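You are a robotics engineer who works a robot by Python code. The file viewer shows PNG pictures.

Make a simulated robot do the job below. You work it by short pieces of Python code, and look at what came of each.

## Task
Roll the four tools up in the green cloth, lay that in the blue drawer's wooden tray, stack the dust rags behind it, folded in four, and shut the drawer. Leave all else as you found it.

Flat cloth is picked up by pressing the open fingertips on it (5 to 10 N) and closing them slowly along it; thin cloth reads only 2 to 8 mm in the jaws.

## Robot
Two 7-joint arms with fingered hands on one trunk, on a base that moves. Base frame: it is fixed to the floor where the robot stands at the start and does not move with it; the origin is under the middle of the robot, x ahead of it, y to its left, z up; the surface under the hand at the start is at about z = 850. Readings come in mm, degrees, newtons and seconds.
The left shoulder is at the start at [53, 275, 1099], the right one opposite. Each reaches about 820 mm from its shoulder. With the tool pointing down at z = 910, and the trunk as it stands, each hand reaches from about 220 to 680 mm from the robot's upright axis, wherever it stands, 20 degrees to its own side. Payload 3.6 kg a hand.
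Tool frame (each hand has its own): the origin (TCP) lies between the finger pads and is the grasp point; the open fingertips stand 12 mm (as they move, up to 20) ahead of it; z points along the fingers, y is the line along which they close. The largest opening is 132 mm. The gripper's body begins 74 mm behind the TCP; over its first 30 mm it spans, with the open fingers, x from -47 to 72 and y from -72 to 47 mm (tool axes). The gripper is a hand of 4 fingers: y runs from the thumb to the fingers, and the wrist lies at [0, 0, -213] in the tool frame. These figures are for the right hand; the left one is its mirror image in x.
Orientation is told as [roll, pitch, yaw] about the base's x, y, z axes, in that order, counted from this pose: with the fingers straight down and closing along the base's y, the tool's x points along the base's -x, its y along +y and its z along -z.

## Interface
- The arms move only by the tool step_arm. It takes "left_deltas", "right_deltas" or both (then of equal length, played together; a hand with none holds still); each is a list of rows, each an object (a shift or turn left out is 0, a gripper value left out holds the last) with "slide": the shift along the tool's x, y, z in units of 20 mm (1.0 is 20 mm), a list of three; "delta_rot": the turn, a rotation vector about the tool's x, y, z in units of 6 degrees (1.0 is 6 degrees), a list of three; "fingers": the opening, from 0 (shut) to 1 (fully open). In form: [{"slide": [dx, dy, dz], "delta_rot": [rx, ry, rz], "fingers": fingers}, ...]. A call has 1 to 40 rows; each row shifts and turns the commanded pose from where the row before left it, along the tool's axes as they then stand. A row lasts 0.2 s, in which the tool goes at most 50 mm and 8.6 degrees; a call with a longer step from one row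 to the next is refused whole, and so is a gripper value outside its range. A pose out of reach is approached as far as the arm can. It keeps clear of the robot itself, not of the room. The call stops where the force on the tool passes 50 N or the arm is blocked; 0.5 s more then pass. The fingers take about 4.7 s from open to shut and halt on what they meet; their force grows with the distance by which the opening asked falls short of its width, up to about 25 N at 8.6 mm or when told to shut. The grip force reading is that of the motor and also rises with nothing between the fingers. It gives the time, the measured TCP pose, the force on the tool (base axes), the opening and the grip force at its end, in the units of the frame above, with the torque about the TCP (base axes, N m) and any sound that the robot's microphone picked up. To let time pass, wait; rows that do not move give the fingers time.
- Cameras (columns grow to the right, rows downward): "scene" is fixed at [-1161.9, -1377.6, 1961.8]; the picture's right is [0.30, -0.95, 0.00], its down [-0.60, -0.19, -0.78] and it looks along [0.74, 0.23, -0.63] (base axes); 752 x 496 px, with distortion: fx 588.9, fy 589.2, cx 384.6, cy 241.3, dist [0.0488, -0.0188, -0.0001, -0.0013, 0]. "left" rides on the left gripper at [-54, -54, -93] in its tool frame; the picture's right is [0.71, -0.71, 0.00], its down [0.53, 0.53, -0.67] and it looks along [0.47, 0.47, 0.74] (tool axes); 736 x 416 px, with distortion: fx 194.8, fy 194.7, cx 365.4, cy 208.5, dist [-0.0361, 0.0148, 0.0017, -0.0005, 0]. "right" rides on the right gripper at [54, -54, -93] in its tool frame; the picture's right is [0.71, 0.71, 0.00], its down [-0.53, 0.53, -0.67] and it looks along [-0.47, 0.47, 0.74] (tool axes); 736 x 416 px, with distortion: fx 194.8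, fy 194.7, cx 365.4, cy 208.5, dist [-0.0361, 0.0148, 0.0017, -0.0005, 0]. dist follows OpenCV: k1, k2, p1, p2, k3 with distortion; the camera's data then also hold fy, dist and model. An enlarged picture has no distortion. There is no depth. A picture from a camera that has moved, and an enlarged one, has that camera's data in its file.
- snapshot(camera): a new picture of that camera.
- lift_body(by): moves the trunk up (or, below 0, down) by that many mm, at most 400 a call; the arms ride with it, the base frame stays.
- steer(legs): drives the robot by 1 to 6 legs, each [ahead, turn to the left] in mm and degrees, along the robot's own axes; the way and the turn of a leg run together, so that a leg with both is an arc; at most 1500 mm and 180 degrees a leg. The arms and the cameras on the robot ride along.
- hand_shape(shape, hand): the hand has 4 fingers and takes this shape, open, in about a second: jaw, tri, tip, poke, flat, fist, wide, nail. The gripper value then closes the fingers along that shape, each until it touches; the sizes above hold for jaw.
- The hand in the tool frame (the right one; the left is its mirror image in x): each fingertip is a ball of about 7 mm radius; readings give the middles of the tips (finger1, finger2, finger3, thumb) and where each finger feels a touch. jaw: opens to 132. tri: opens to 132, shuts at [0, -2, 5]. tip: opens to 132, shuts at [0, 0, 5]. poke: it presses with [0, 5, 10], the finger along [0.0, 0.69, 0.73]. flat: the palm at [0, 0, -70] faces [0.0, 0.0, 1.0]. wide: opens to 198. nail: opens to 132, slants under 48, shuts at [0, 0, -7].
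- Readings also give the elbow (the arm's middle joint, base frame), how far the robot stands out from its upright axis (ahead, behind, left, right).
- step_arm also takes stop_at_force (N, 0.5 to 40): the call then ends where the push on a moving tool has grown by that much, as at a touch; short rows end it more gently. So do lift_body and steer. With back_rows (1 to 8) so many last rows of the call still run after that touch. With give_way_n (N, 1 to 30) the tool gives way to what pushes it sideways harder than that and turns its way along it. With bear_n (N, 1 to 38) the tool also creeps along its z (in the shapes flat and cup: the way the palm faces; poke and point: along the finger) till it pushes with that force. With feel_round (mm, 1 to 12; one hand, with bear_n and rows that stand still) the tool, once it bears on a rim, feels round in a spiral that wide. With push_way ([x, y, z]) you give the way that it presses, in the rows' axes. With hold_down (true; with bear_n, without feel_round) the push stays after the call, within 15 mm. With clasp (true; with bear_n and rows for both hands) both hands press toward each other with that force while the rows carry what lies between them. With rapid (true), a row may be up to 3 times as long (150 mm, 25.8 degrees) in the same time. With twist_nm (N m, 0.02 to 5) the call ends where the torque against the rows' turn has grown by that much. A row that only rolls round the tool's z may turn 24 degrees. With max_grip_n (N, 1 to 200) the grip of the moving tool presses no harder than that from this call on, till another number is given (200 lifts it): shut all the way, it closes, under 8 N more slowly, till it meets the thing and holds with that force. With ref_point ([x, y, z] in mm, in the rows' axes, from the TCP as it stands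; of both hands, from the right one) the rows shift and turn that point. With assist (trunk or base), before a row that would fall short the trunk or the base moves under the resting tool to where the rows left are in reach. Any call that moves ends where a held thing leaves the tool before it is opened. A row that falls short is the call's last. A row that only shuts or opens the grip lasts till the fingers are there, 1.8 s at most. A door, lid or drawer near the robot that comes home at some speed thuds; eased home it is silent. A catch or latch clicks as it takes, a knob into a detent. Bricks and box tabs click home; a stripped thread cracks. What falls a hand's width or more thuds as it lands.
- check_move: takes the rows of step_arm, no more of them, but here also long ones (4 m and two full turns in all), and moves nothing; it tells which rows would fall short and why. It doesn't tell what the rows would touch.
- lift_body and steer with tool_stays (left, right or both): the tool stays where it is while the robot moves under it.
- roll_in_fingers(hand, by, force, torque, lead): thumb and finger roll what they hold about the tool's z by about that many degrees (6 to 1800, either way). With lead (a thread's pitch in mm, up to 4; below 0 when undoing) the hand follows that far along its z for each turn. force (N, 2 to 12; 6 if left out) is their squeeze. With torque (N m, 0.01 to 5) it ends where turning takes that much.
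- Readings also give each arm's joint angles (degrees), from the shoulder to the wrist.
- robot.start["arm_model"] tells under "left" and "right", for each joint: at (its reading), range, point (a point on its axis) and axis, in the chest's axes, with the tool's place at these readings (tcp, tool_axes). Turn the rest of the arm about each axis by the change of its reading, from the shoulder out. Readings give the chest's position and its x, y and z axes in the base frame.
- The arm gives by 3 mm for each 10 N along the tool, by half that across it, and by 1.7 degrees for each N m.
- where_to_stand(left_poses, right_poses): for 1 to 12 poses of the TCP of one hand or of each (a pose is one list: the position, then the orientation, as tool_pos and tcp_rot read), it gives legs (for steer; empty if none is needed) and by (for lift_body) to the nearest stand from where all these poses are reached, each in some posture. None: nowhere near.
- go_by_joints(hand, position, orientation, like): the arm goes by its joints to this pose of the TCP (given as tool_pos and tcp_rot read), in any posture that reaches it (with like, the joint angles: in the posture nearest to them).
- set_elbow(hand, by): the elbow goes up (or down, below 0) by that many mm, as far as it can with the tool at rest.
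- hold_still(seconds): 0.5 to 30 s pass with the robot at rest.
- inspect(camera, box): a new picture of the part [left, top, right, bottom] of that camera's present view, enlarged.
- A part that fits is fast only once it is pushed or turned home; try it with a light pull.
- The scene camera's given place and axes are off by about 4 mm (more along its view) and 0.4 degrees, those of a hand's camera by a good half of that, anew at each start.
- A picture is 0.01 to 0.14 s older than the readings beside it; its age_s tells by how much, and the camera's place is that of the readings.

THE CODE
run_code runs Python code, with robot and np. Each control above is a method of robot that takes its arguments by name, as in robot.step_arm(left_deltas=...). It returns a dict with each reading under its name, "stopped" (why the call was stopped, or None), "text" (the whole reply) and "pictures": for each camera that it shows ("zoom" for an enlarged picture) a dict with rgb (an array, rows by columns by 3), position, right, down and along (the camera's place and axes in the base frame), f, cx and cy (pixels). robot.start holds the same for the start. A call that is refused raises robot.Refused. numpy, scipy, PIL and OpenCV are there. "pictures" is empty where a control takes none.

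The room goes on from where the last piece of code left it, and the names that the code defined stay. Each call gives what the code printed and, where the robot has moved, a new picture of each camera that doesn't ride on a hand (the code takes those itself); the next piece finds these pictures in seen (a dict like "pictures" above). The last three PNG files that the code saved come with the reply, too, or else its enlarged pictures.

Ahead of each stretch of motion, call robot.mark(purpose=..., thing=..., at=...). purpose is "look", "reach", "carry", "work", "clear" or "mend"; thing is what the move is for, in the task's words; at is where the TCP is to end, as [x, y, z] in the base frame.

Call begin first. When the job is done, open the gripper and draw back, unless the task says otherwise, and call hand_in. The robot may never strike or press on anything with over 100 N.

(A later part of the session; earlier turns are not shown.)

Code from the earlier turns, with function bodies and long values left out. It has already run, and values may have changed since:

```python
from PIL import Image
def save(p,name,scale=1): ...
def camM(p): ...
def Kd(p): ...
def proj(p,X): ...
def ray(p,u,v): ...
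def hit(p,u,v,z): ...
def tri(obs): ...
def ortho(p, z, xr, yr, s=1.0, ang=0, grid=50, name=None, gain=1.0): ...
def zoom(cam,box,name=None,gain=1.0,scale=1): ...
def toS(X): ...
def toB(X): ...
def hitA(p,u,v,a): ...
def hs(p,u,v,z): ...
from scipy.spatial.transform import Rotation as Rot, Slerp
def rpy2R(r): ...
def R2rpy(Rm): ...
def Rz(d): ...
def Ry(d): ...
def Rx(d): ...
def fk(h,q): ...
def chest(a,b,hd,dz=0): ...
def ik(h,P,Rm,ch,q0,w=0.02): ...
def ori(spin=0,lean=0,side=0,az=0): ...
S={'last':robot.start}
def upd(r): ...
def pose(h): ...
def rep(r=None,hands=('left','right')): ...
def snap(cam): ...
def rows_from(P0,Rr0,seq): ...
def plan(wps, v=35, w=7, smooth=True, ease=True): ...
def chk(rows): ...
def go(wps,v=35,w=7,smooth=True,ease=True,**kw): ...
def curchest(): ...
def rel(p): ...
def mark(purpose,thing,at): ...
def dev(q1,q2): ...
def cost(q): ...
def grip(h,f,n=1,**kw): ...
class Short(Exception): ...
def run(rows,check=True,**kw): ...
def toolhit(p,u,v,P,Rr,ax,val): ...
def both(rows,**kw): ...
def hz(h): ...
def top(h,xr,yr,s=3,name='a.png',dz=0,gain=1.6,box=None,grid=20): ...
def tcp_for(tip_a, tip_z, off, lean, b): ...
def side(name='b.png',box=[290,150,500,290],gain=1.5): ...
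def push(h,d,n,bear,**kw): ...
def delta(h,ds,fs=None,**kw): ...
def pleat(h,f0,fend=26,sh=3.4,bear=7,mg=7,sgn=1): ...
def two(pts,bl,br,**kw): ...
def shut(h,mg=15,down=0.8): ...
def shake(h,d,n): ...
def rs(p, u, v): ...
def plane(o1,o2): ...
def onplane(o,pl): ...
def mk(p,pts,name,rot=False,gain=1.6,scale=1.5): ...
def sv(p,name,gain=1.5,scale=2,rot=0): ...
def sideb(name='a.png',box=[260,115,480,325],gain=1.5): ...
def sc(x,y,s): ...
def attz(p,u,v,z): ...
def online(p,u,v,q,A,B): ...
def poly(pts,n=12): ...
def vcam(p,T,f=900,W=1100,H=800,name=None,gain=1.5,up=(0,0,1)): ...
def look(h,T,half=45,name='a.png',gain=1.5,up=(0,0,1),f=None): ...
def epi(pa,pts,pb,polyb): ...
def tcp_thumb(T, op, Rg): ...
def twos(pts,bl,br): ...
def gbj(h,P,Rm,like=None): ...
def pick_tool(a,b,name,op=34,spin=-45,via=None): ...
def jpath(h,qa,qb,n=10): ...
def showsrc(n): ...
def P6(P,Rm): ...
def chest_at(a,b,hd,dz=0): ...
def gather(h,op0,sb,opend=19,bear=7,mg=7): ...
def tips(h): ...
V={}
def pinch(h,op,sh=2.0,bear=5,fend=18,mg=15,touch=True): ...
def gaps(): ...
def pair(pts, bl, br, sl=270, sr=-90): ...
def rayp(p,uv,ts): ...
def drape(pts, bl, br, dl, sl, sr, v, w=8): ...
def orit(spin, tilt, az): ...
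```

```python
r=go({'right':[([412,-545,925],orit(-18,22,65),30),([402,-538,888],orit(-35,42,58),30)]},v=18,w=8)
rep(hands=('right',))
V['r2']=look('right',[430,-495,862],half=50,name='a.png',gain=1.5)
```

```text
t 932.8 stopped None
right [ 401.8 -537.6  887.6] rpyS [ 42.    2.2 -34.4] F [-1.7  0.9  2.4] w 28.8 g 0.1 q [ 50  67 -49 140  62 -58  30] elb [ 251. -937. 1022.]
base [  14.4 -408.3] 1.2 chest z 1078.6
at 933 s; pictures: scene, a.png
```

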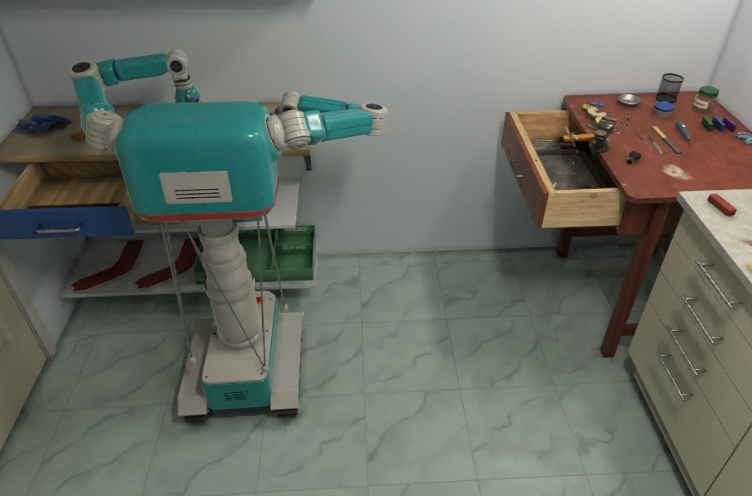

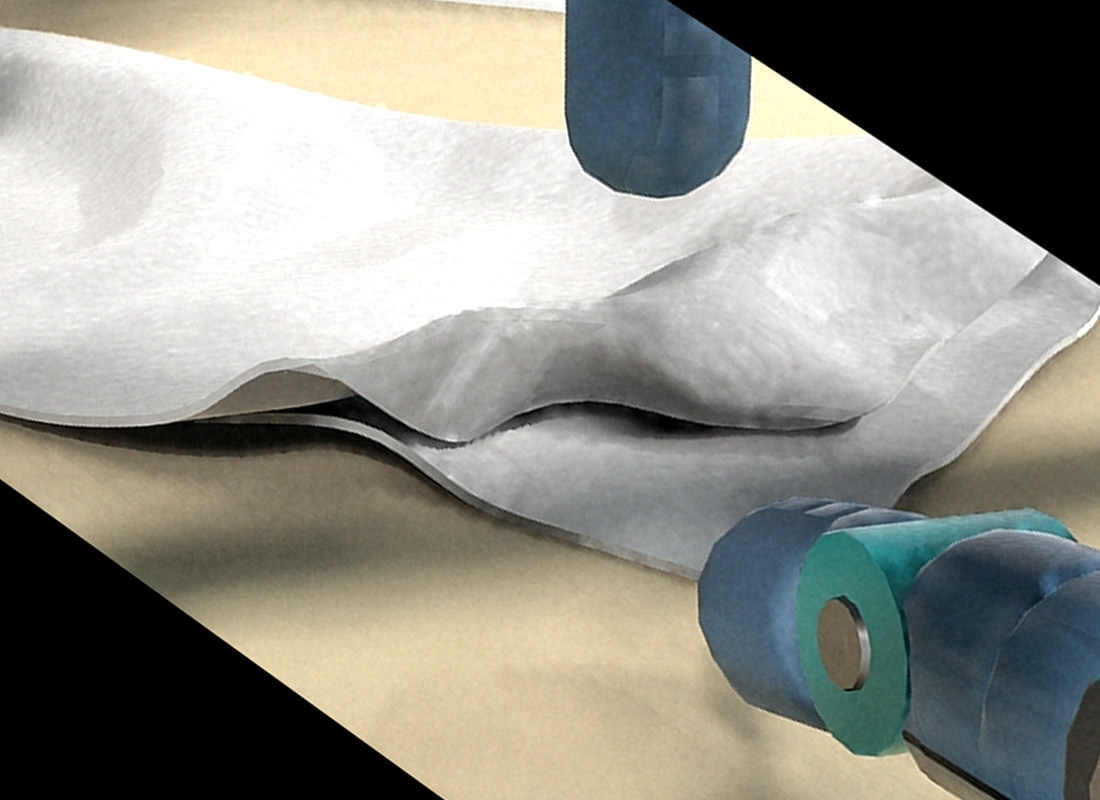

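```python
for nm,a_,b_ in [('low pt near edge',(245,436),(455,441)),('crease top',(268,337),(480,310)),('fold mid',(435,392),(590,402)),('right end',(872,563),(860,420)),('arch top',(110,390),(295,365))]:
    X,e=tri([(V['r'],*a_),(V['r2'],*b_)]);print(nm,toS(X).round(1),np.round(e,1))
V['r3']=look('right',[420,-480,860],half=24,name='a.png',gain=1.7)
```

```text
low pt near edge [ 414.8 -492.   862. ] [1.7 1.7]
crease top [ 416.9 -494.1  876.2] [1.6 1.6]
fold mid [ 428.3 -498.6  864.2] [2.6 2.6]
right end [ 447.4 -524.1  861.1] [0. 0.]
arch top [ 404.8 -484.5  870.2] [2.1 2.1]
at 933 s; pictures: a.png
```

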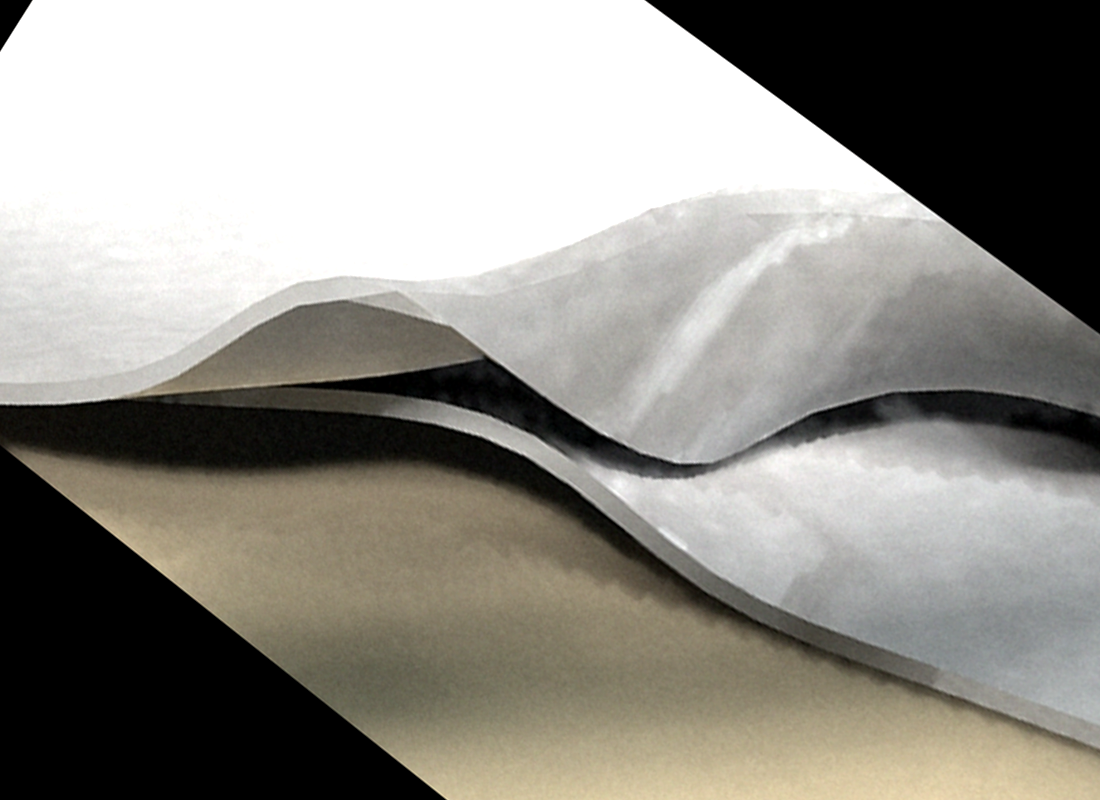

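```python
mark('mend','grey dust rag corner',[418,-491,868])
r=go({'right':[([408,-560,895],orit(-30,40,65),10),([415,-585,900],orit(-25,38,72),0)],
      'left':[([422,-380,945],ori(205,0,-3),26),([420,-470,915],ori(165,0,-2),26)]},v=24,w=9,max_grip_n=3)
r=go({'left':[([419,-489,893],ori(152,0,0),26)]},v=14,w=8)
rep()
top('left',(370,520),(-570,-420),s=6,name='a.png',dz=18,gain=1.5)
V['r4']=look('right',[420,-492,872],half=45,name='b.png',gain=1.5)
P,Rr=pose('left');print([toS(P+Rr@np.array(t)).round(1) for t in S['last']['left_fingertips']])
```

```text
t 936.9 stopped None
left [ 418.4 -488.8  892.9] rpyS [ -0.1   0.3 152.2] F [ 2.  -0.2  0.2] w 27.0 g 0.1 q [ 96  10 -71  79  89 -91 -32] elb [ 368. -203. 1101.]
right [ 415.4 -585.4  899.8] rpyS [ 37.6   4.1 -23.5] F [-1.7  1.1  2.1] w 0.0 g 3.4 q [ 52  76 -48 130  91 -54  -1] elb [ 227. -959. 1065.]
base [  14.4 -408.3] 1.2 chest z 1080.5
[array([ 333.4, -444.2,  901.7]), array([ 410.1, -506. ,  887.7]), array([ 503.1, -533.2,  902.1]), array([ 427.3, -472. ,  888.2])]
at 937 s; pictures: scene, a.png, b.png
```

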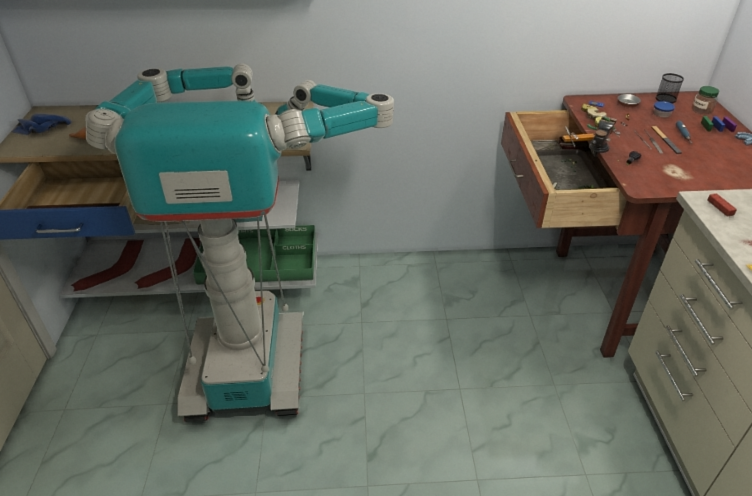

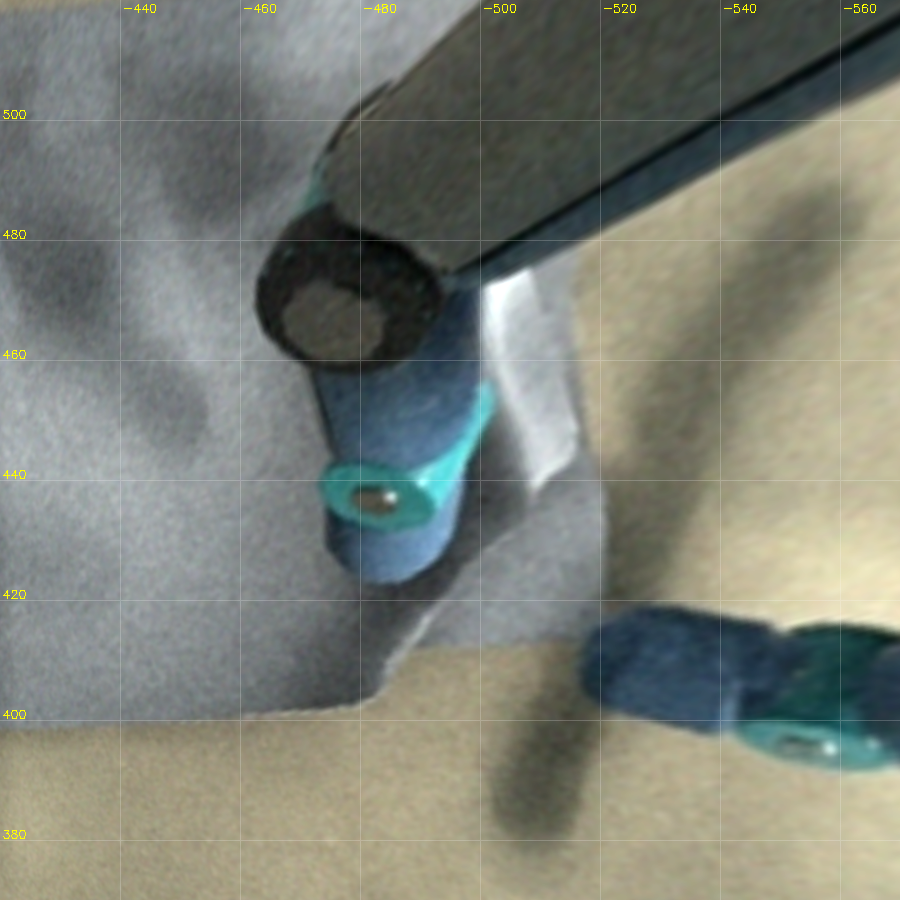

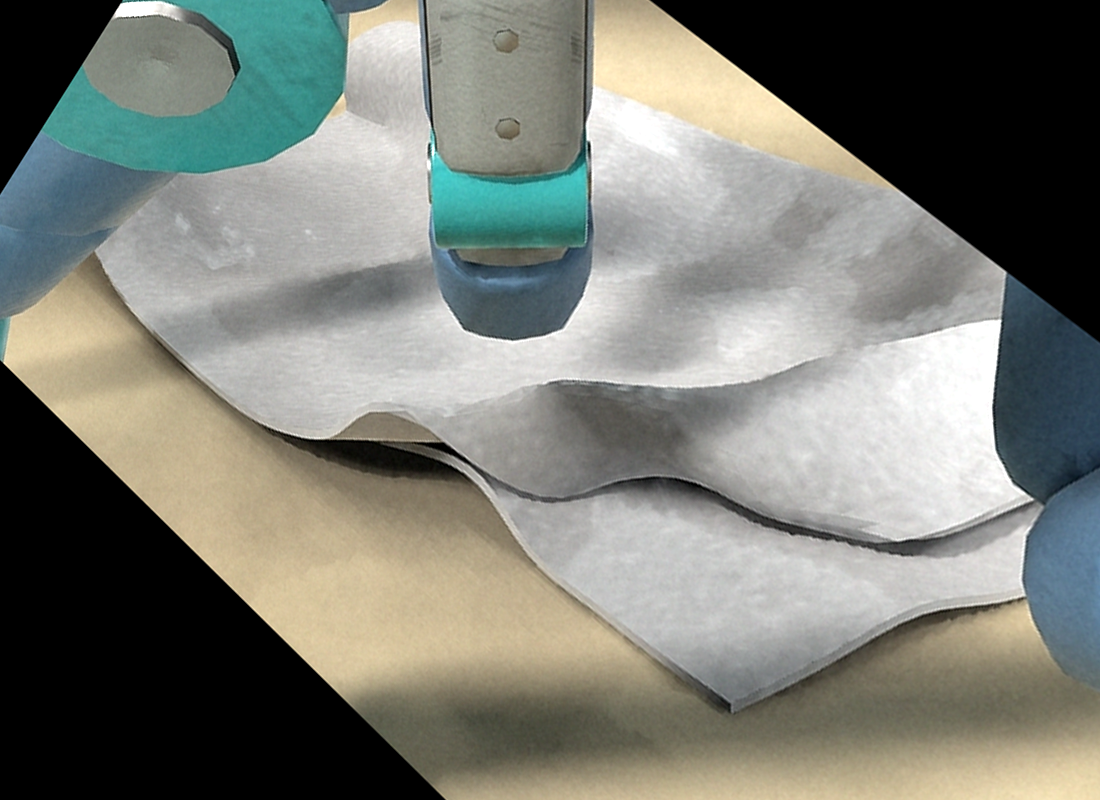

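```python
r=go({'left':[([420,-490,866],None,None)]},v=10)
r=shut('left',mg=5,down=0)
rep(hands=('left',))
r=go({'left':[([421,-487,882],orit(152,12,242),None),([424,-480,896],orit(152,38,245),None),([426,-476,900],orit(152,58,248),None)]},v=10,w=7)
rep(hands=('left',));gaps()
V['r5']=look('right',[425,-485,878],half=50,name='b.png',gain=1.5)
look('left',[425,-485,875],half=55,name='a.png',gain=1.6)
```

```text
left shut gap 12.7 w 0.0 g 4.6 None
t 940.8 stopped None
left [ 420.  -489.6  866.2] rpyS [ -0.1   0.4 152.3] F [ 2.  -0.1  0.5] w 0.0 g 4.6 q [ 94   9 -74  78  88 -88 -32] elb [ 368. -205. 1089.]
base [  14.4 -408.3] 1.2 chest z 1080.7
t 943.8 stopped None
left [ 425.5 -477.1  899.9] rpyS [ 57.8   4.7 154.8] F [ 1.9 -0.4  0.4] w 0.0 g 5.2 q [ 63  24 -50  87 107 -66 -60] elb [339. -71. 958.]
base [  14.4 -408.3] 1.2 chest z 1079.6
gaps [13.3, 10.3]
at 944 s; pictures: scene, b.png, a.png
```

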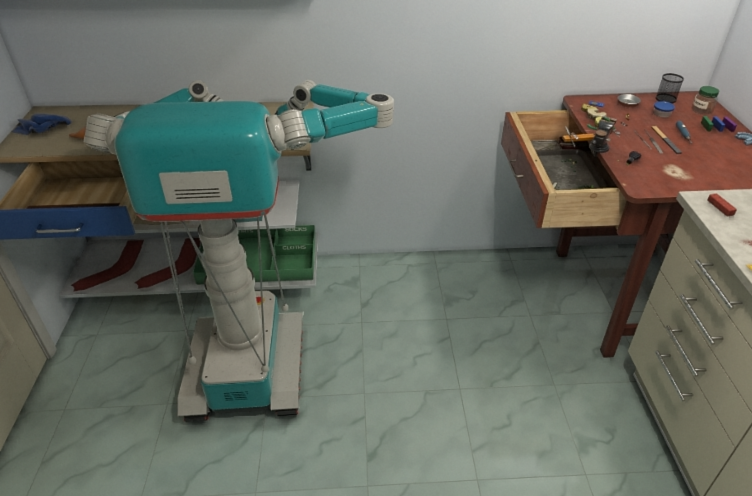

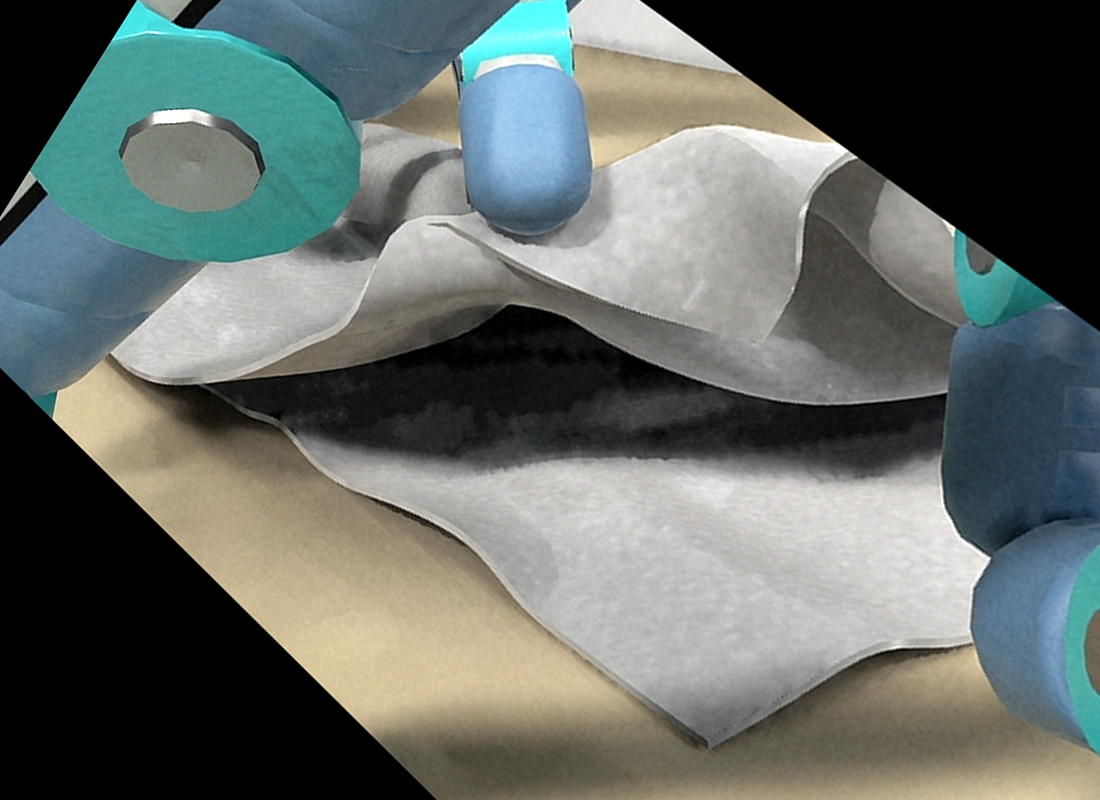

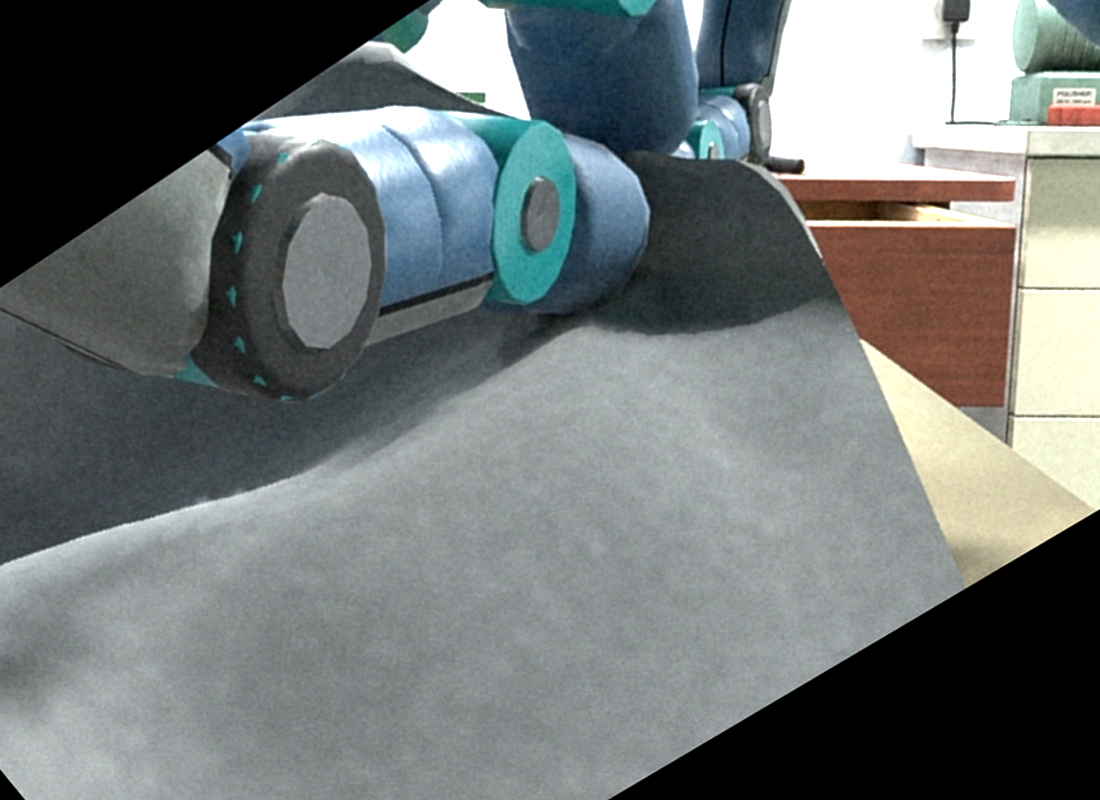

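```python
print(rayp(V['r5'],(760,345),(120,135,150,165)))
r=go({'right':[([425,-565,903],orit(-20,48,78),28)]},v=10,w=6,max_grip_n=5)
r=grip('right',28,2)
rep(hands=('right',))
V['r6']=look('right',[432,-505,888],half=50,name='b.png',gain=1.5)
```

```text
[[399.0, -564.0, 911.0], [408.0, -553.0, 906.0], [417.0, -541.0, 902.0], [425.0, -530.0, 898.0]]
t 945.6 stopped None
right [ 424.9 -565.1  902.9] rpyS [ 47.7   6.  -17.5] F [-1.7  1.3  2.1] w 28.8 g 0.0 q [ 47  74 -45 126  99 -47 -16] elb [ 225. -957. 1041.]
base [  14.4 -408.3] 1.2 chest z 1079.6
at 946 s; pictures: scene, b.png
```

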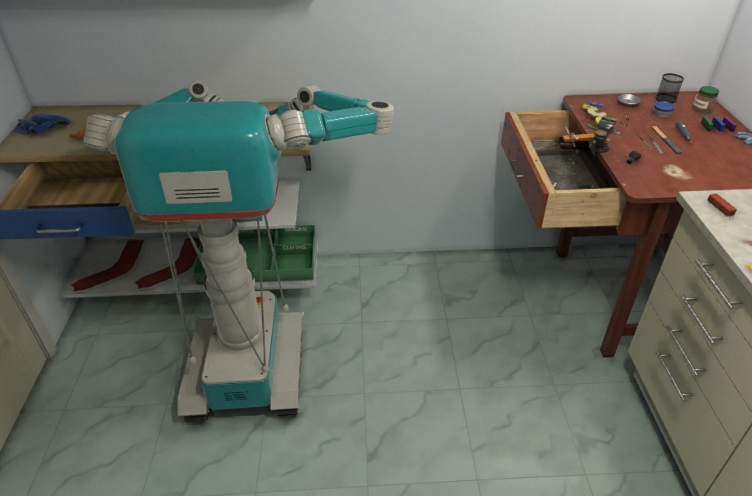

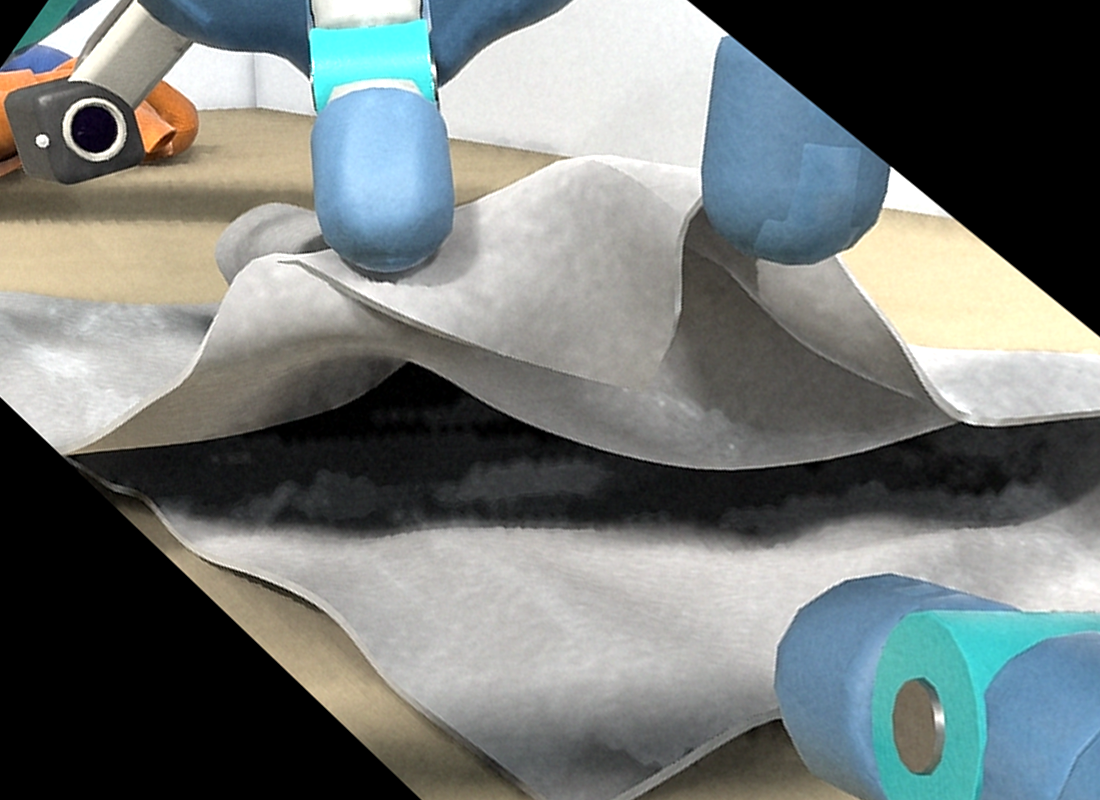

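```python
for nm,a_,b_ in [('tip',(760,345),(655,388)),('near edge apex',(430,224),(280,262)),('arch',(808,205),(690,222)),('left tip',(528,165),(385,200))]:
    X,e=tri([(V['r5'],*a_),(V['r6'],*b_)]);print(nm,toS(X).round(1),np.round(e,1))
P,Rr=pose('left');print([toS(P+Rr@np.array(t)).round(1) for t in S['last']['left_fingertips']])
P,Rr=pose('right');print([toS(P+Rr@np.array(t)).round(1) for t in S['last']['right_fingertips']])
```

```text
tip [ 456.7 -489.   882.4] [0.6 0.6]
near edge apex [ 411.8 -476.8  901.4] [0.2 0.2]
arch [ 443.2 -514.8  908.1] [0.4 0.4]
left tip [ 424.  -480.6  908.5] [0.3 0.3]
[array([ 352.2, -444.9,  891.8]), array([ 420.5, -487.3,  899.5]), array([ 504. , -513.5,  906.7]), array([ 425.6, -479.6,  889.6])]
[array([ 335.7, -542.1,  917.3]), array([ 431.5, -547.7,  915.1]), array([ 511.7, -597.8,  897.5]), array([ 419.9, -574.7,  884.4])]
at 946 s; pictures: none, as the robot has not moved
```

```python
Rg=orit(8,55,98)
T=tcp_thumb([468,-545,890],26,Rg);print(T)
r=go({'right':[(T,Rg,26)]},v=12,w=6)
rep(hands=('right',))
V['r7']=look('right',[458,-508,892],half=50,name='b.png',gain=1.5)
P,Rr=pose('right');print([toS(P+Rr@np.array(t)).round(1) for t in S['last']['right_fingertips']])
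```

```text
[ 466.9 -536.9  908.7]
t 947.4 stopped None
right [ 466.2 -536.4  909.3] rpyS [55.2 -0.1  8.2] F [-1.5  1.1  1.5] w 24.8 g 0.0 q [ 51  57 -42 102 118 -65 -57] elb [ 278. -902.  993.]
base [  14.4 -408.3] 1.2 chest z 1079.6
[array([ 375.9, -553.5,  912.8]), array([ 463.8, -522. ,  922.5]), array([ 562.5, -530.8,  915.4]), array([ 467.2, -543.9,  889.5])]
at 947 s; pictures: scene, b.png
```

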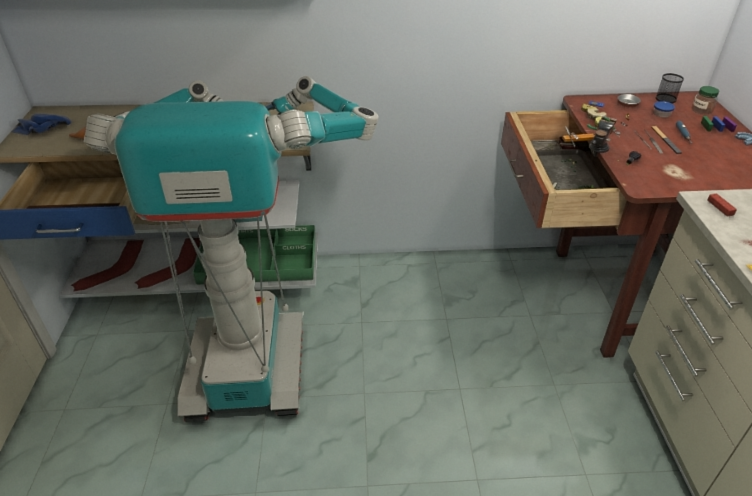

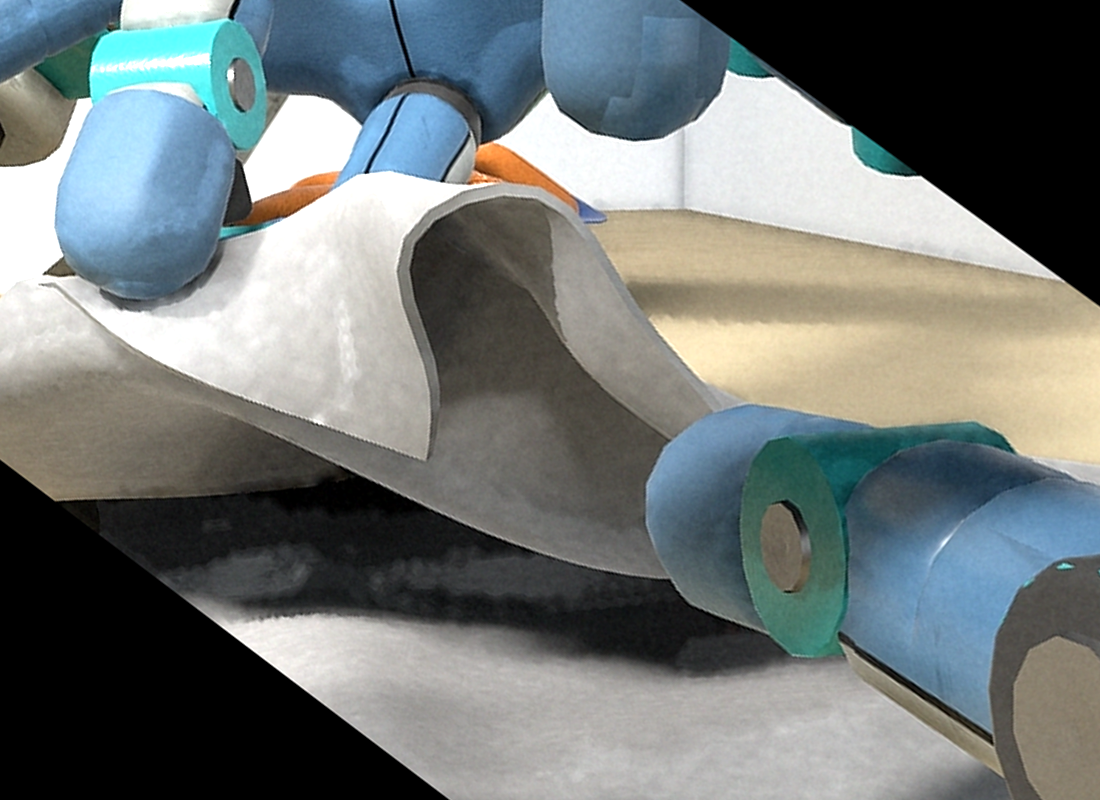

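```python
rep(); print(tips('left')); print(tips('right'))
V['r8']=look('right',(450,-505,885),half=60,name='a.png')
V['l8']=look('left',(450,-505,885),half=70,name='b.png')
p=snap('scene'); Image.fromarray(p['rgb']).resize((1504,992),Image.LANCZOS).save('c.png')
```

```text
t 947.4 stopped None
left [ 425.5 -476.9  899.5] rpyS [ 57.8   4.7 154.8] F [ 1.9 -0.2  0.3] w 0.0 g 5.2 q [ 63  24 -50  87 107 -66 -60] elb [339. -71. 958.]
right [ 466.2 -536.4  909.3] rpyS [55.2 -0.1  8.2] F [-1.5  1.1  1.5] w 24.8 g 0.0 q [ 51  57 -42 102 118 -65 -57] elb [ 278. -902.  993.]
base [  14.4 -408.3] 1.2 chest z 1079.6
left tips [[-80.4, 0.2, 2.4], [-0.1, 6.1, 9.7], [86.9, -0.2, -0.4], [0.4, -7.2, 7.2]] w 0.0 g 5.2 None
None
right tips [[91.8, 0.7, -5.4], [0.3, 19.2, 4.5], [-96.2, 0.2, -10.1], [0.1, -20.6, 5.1]] w 24.8 g 0.0 None
None
at 947 s; pictures: a.png, b.png, c.png
```

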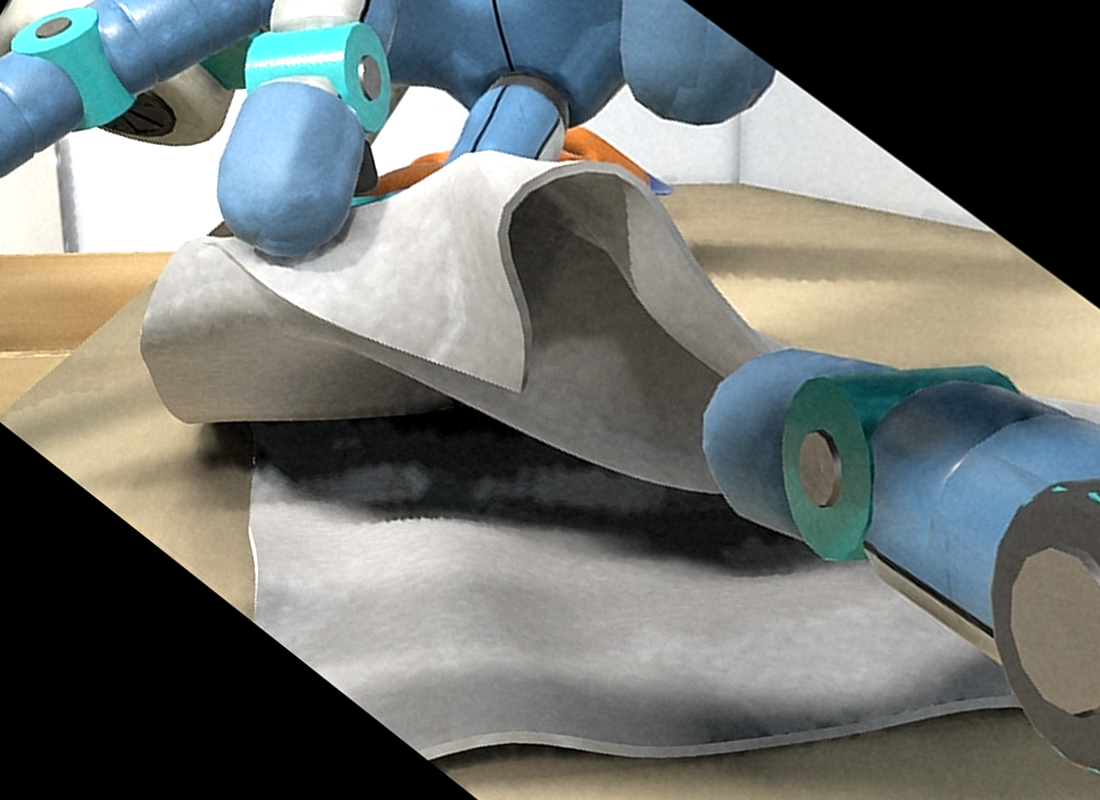

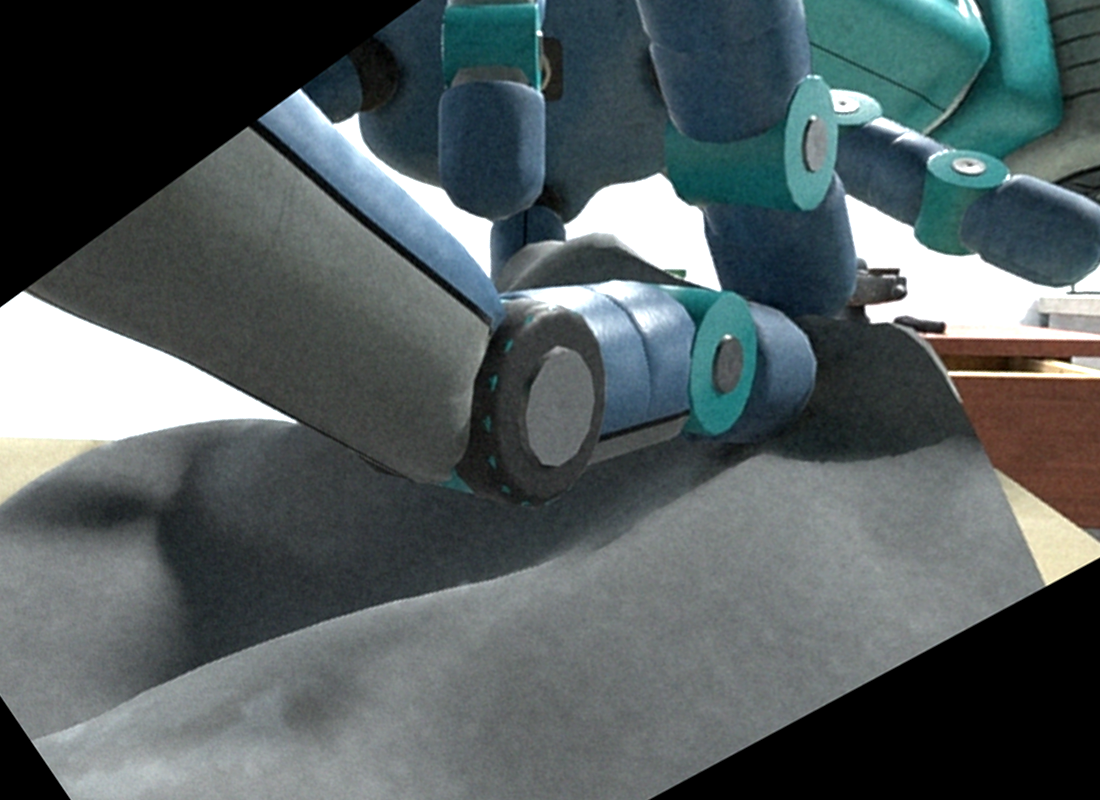

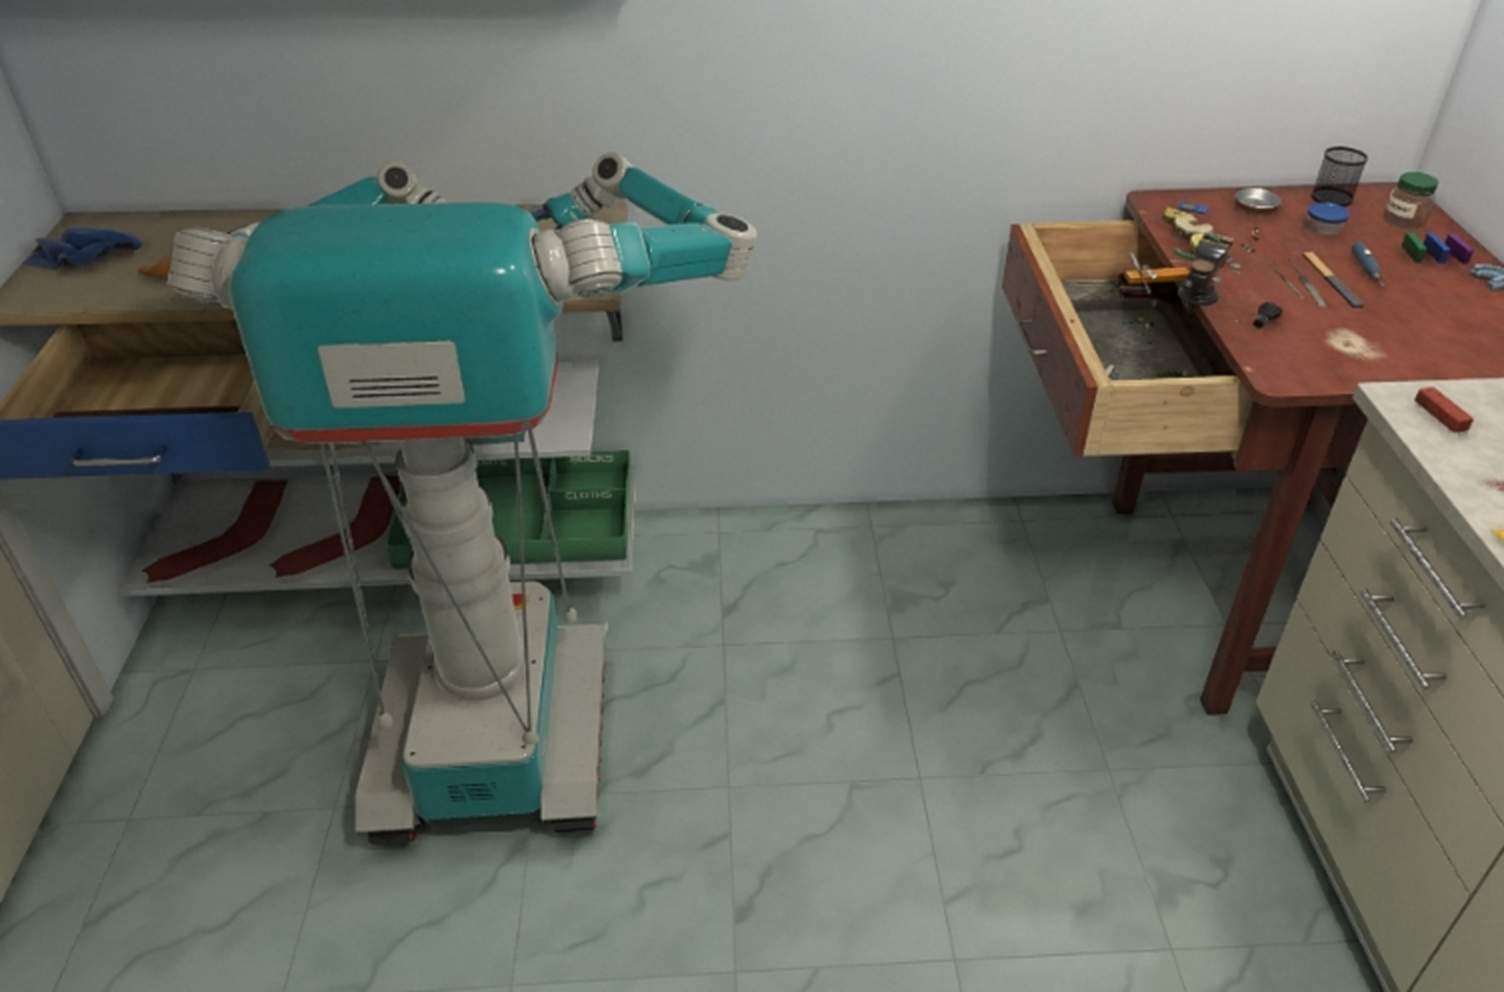

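```python
p=V['r8']
print(p.keys())
for h in ('left','right'):
    P,Rr=pose(h)
    for nm,t in zip(('f1','f2','f3','th'),S['last'][h+'_fingertips']):
        X=P+Rr@np.array(t)
        print(h,nm,toS(X).round(1),proj(p,X)[0].round())
for X in [(457,-489,882),(443,-515,908),(490,-515,868),(462,-502,892),(414,-537,855)]:
    print(X,proj(p,toB(np.array(X,float)))[0].round())
print(toS(p['position']))
pr=snap('right'); Image.fromarray(np.clip(pr['rgb']*1.5,0,255).astype(np.uint8)).resize((1472,832),Image.LANCZOS).save('a.png')
```

```text
dict_keys(['rgb', 'position', 'right', 'down', 'along', 'f', 'cx', 'cy'])
left f1 [ 352.2 -444.8  891.8] [-158.  287.]
left f2 [ 420.6 -487.3  899.5] [293. 261.]
left f3 [ 504.1 -513.4  906.7] [1040.  212.]
left th [ 425.7 -479.5  889.6] [339. 329.]
right f1 [ 375.9 -553.5  912.8] [-442.  191.]
right f2 [ 463.8 -522.   922.5] [713.  62.]
right f3 [ 562.5 -530.8  915.4] [1663.  134.]
right th [ 467.2 -543.9  889.5] [806. 442.]
(457, -489, 882) [586. 393.]
(443, -515, 908) [497. 207.]
(490, -515, 868) [905. 552.]
(462, -502, 892) [647. 333.]
(414, -537, 855) [217. 802.]
[ 429.1 -650.   918.6]
at 947 s; pictures: a.png
```

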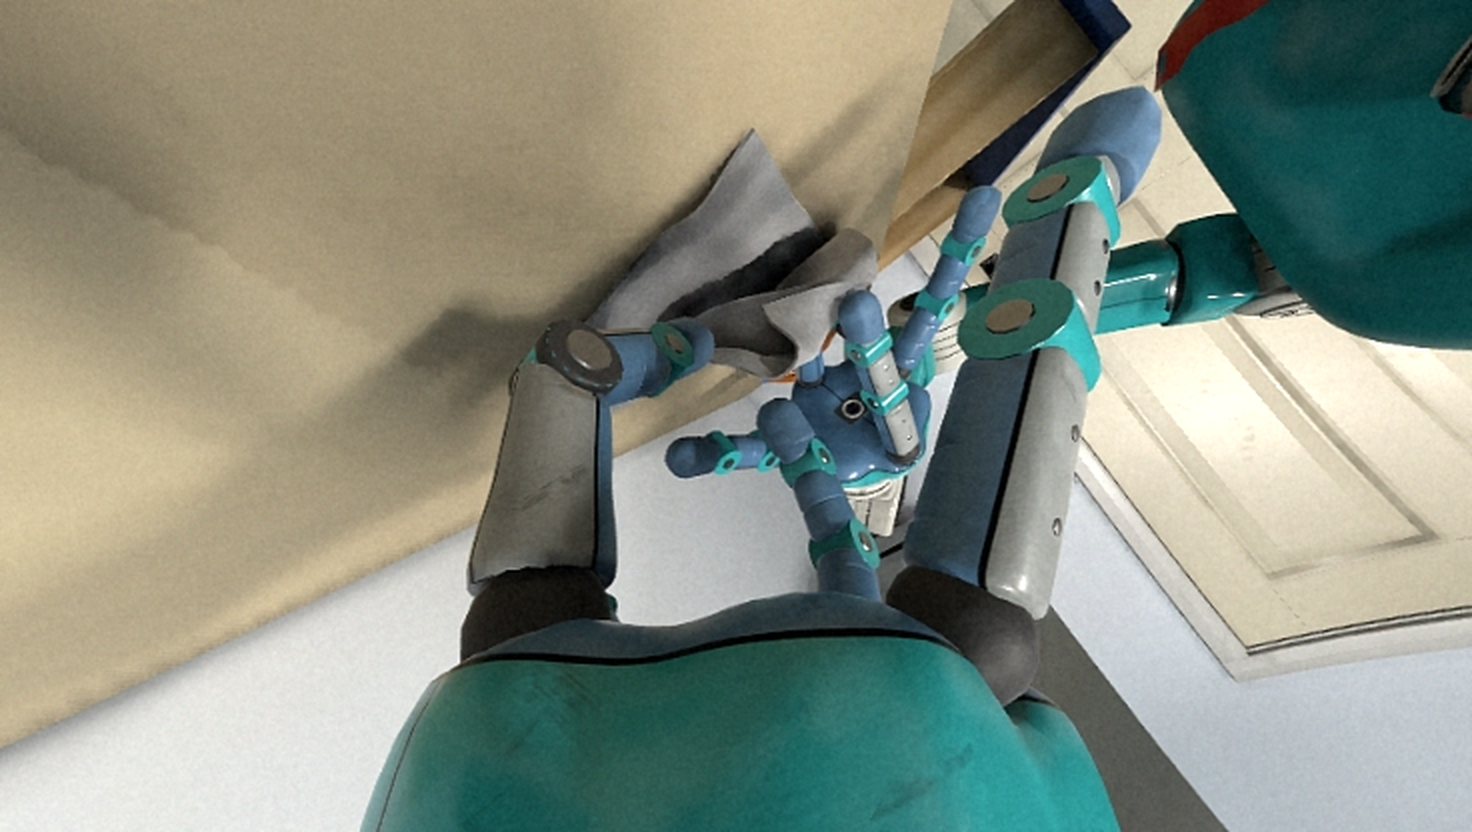

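```python
Rg=orit(8,55,98)
T=tcp_thumb((462,-503,892),26,Rg);print(T)
mark('mend','grey dust rag',T)
r=go({'right':[(T,Rg,26)]},v=12)
rep(r)
V['r9']=look('right',(450,-505,890),half=70,name='a.png')
V['l9']=look('left',(450,-505,890),half=70,name='b.png')
```

```text
[ 460.9 -494.9  910.7]
t 948.8 stopped None
left [ 425.5 -476.9  899.4] rpyS [ 57.8   4.7 154.8] F [ 2.  -0.2  0.5] w 0.0 g 4.5 q [ 63  24 -50  87 107 -66 -60] elb [339. -71. 958.]
right [ 461.8 -494.7  909.7] rpyS [54.7  0.   8.1] F [-1.7  1.3  1.4] w 24.8 g 0.0 q [ 55  53 -46 103 114 -61 -51] elb [ 297. -883.  994.]
base [  14.4 -408.3] 1.2 chest z 1079.8
at 949 s; pictures: scene, a.png, b.png
```

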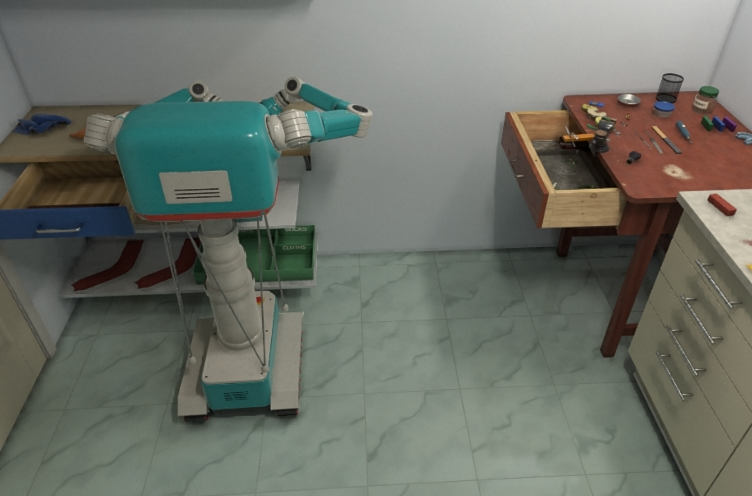

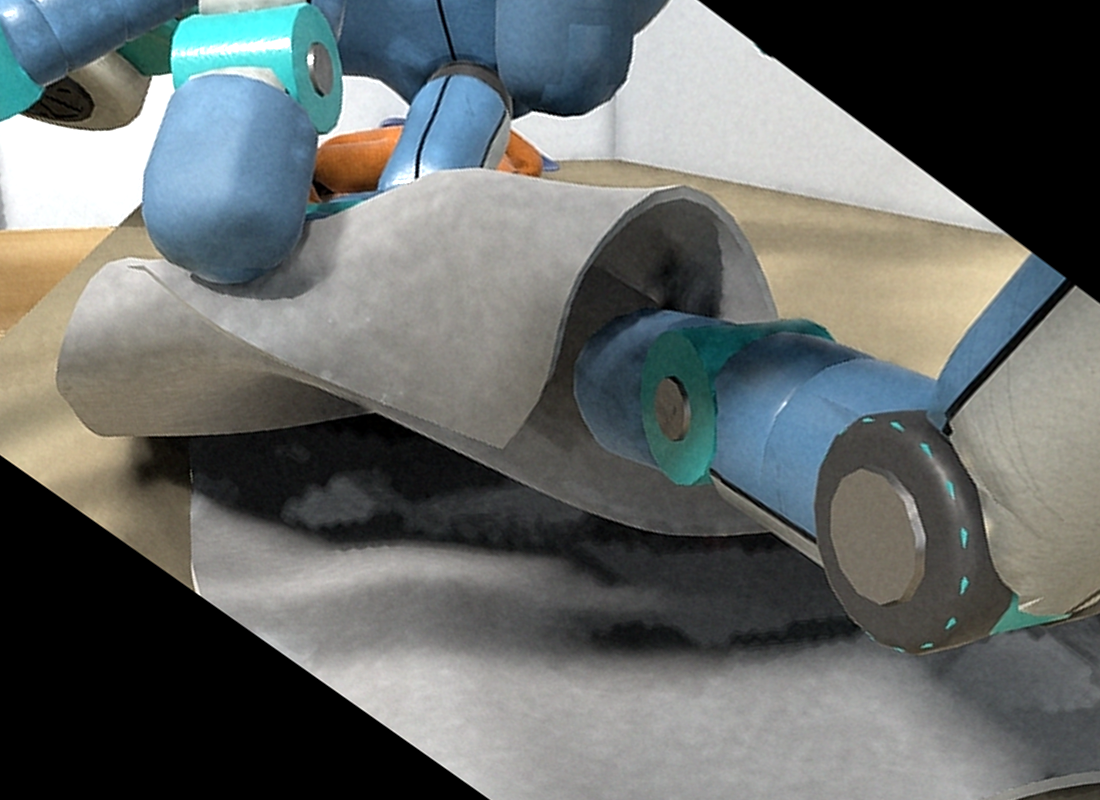

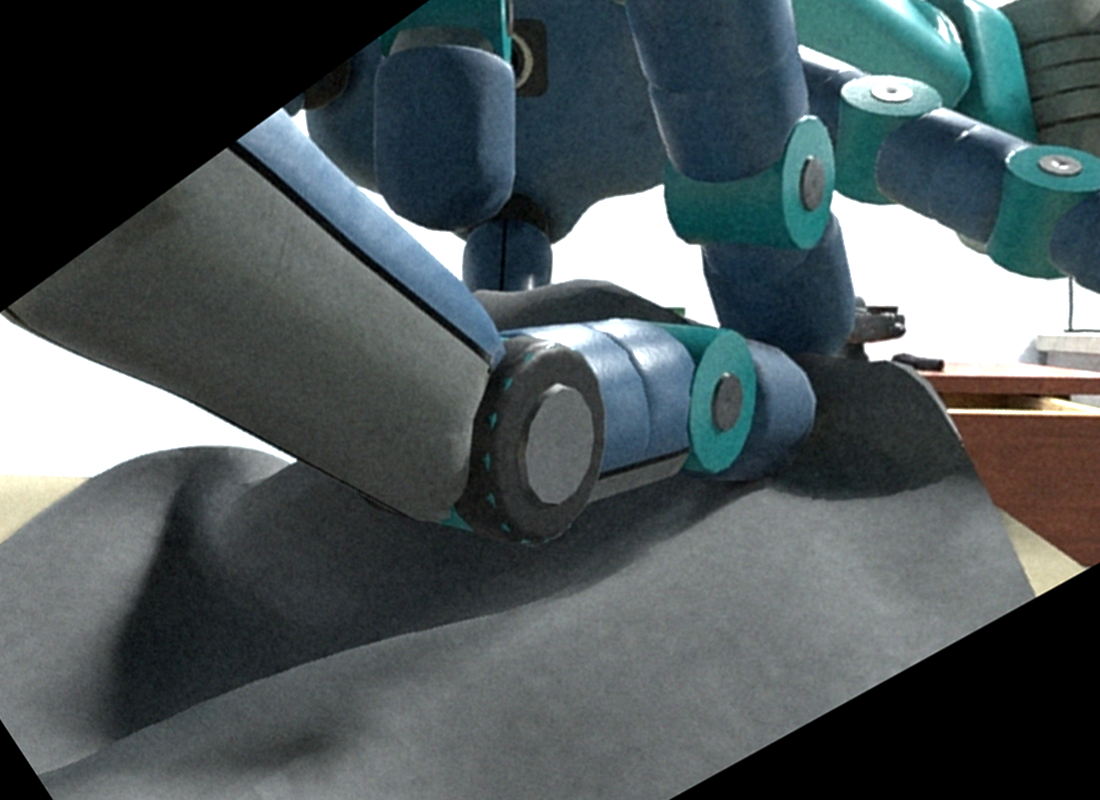

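```python
for a,b in [((525,390),(507,447)),((512,205),(590,250)),((600,168),(680,192)),((215,242),(137,268))]:
    X,e=tri([(V['r8'],*a),(V['r9'],*b)]);print(toS(X).round(1),np.round(e,1))
p=V['r9']
for h in ('left','right'):
    P,Rr=pose(h)
    for nm,t in zip(('f1','f2','f3','th'),S['last'][h+'_fingertips']):
        X=P+Rr@np.array(t)
        print(h,nm,toS(X).round(1),proj(p,X)[0].round(),proj(V['l9'],X)[0].round())
print(toS(p['position']),toS(V['l9']['position']))
```

```text
[ 446.6 -503.4  885.4] [0.9 0.9]
[ 440.5 -551.5  911.3] [0.3 0.3]
[ 448.8 -542.9  913.5] [0.2 0.2]
[ 411.2 -489.4  902.2] [0.4 0.4]
left f1 [ 352.2 -444.8  891.7] [-298.  314.] [1850.  451.]
left f2 [ 420.6 -487.3  899.4] [239. 289.] [776. 331.]
left f3 [ 504.1 -513.4  906.6] [1098.  226.] [207. 282.]
left th [ 425.7 -479.5  889.5] [293. 360.] [727. 422.]
right f1 [ 371.5 -511.6  913.4] [-490.  182.] [1171.  219.]
right f2 [ 459.4 -480.1  922.8] [578.  61.] [426. 122.]
right f3 [ 558.2 -489.1  915.7] [1335.  121.] [-246.  211.]
right th [ 462.8 -502.3  889.9] [663. 386.] [453. 401.]
[ 424.4 -608.2  920. ] [ 422.2 -357.9  899.8]
at 949 s; pictures: none, as the robot has not moved
```

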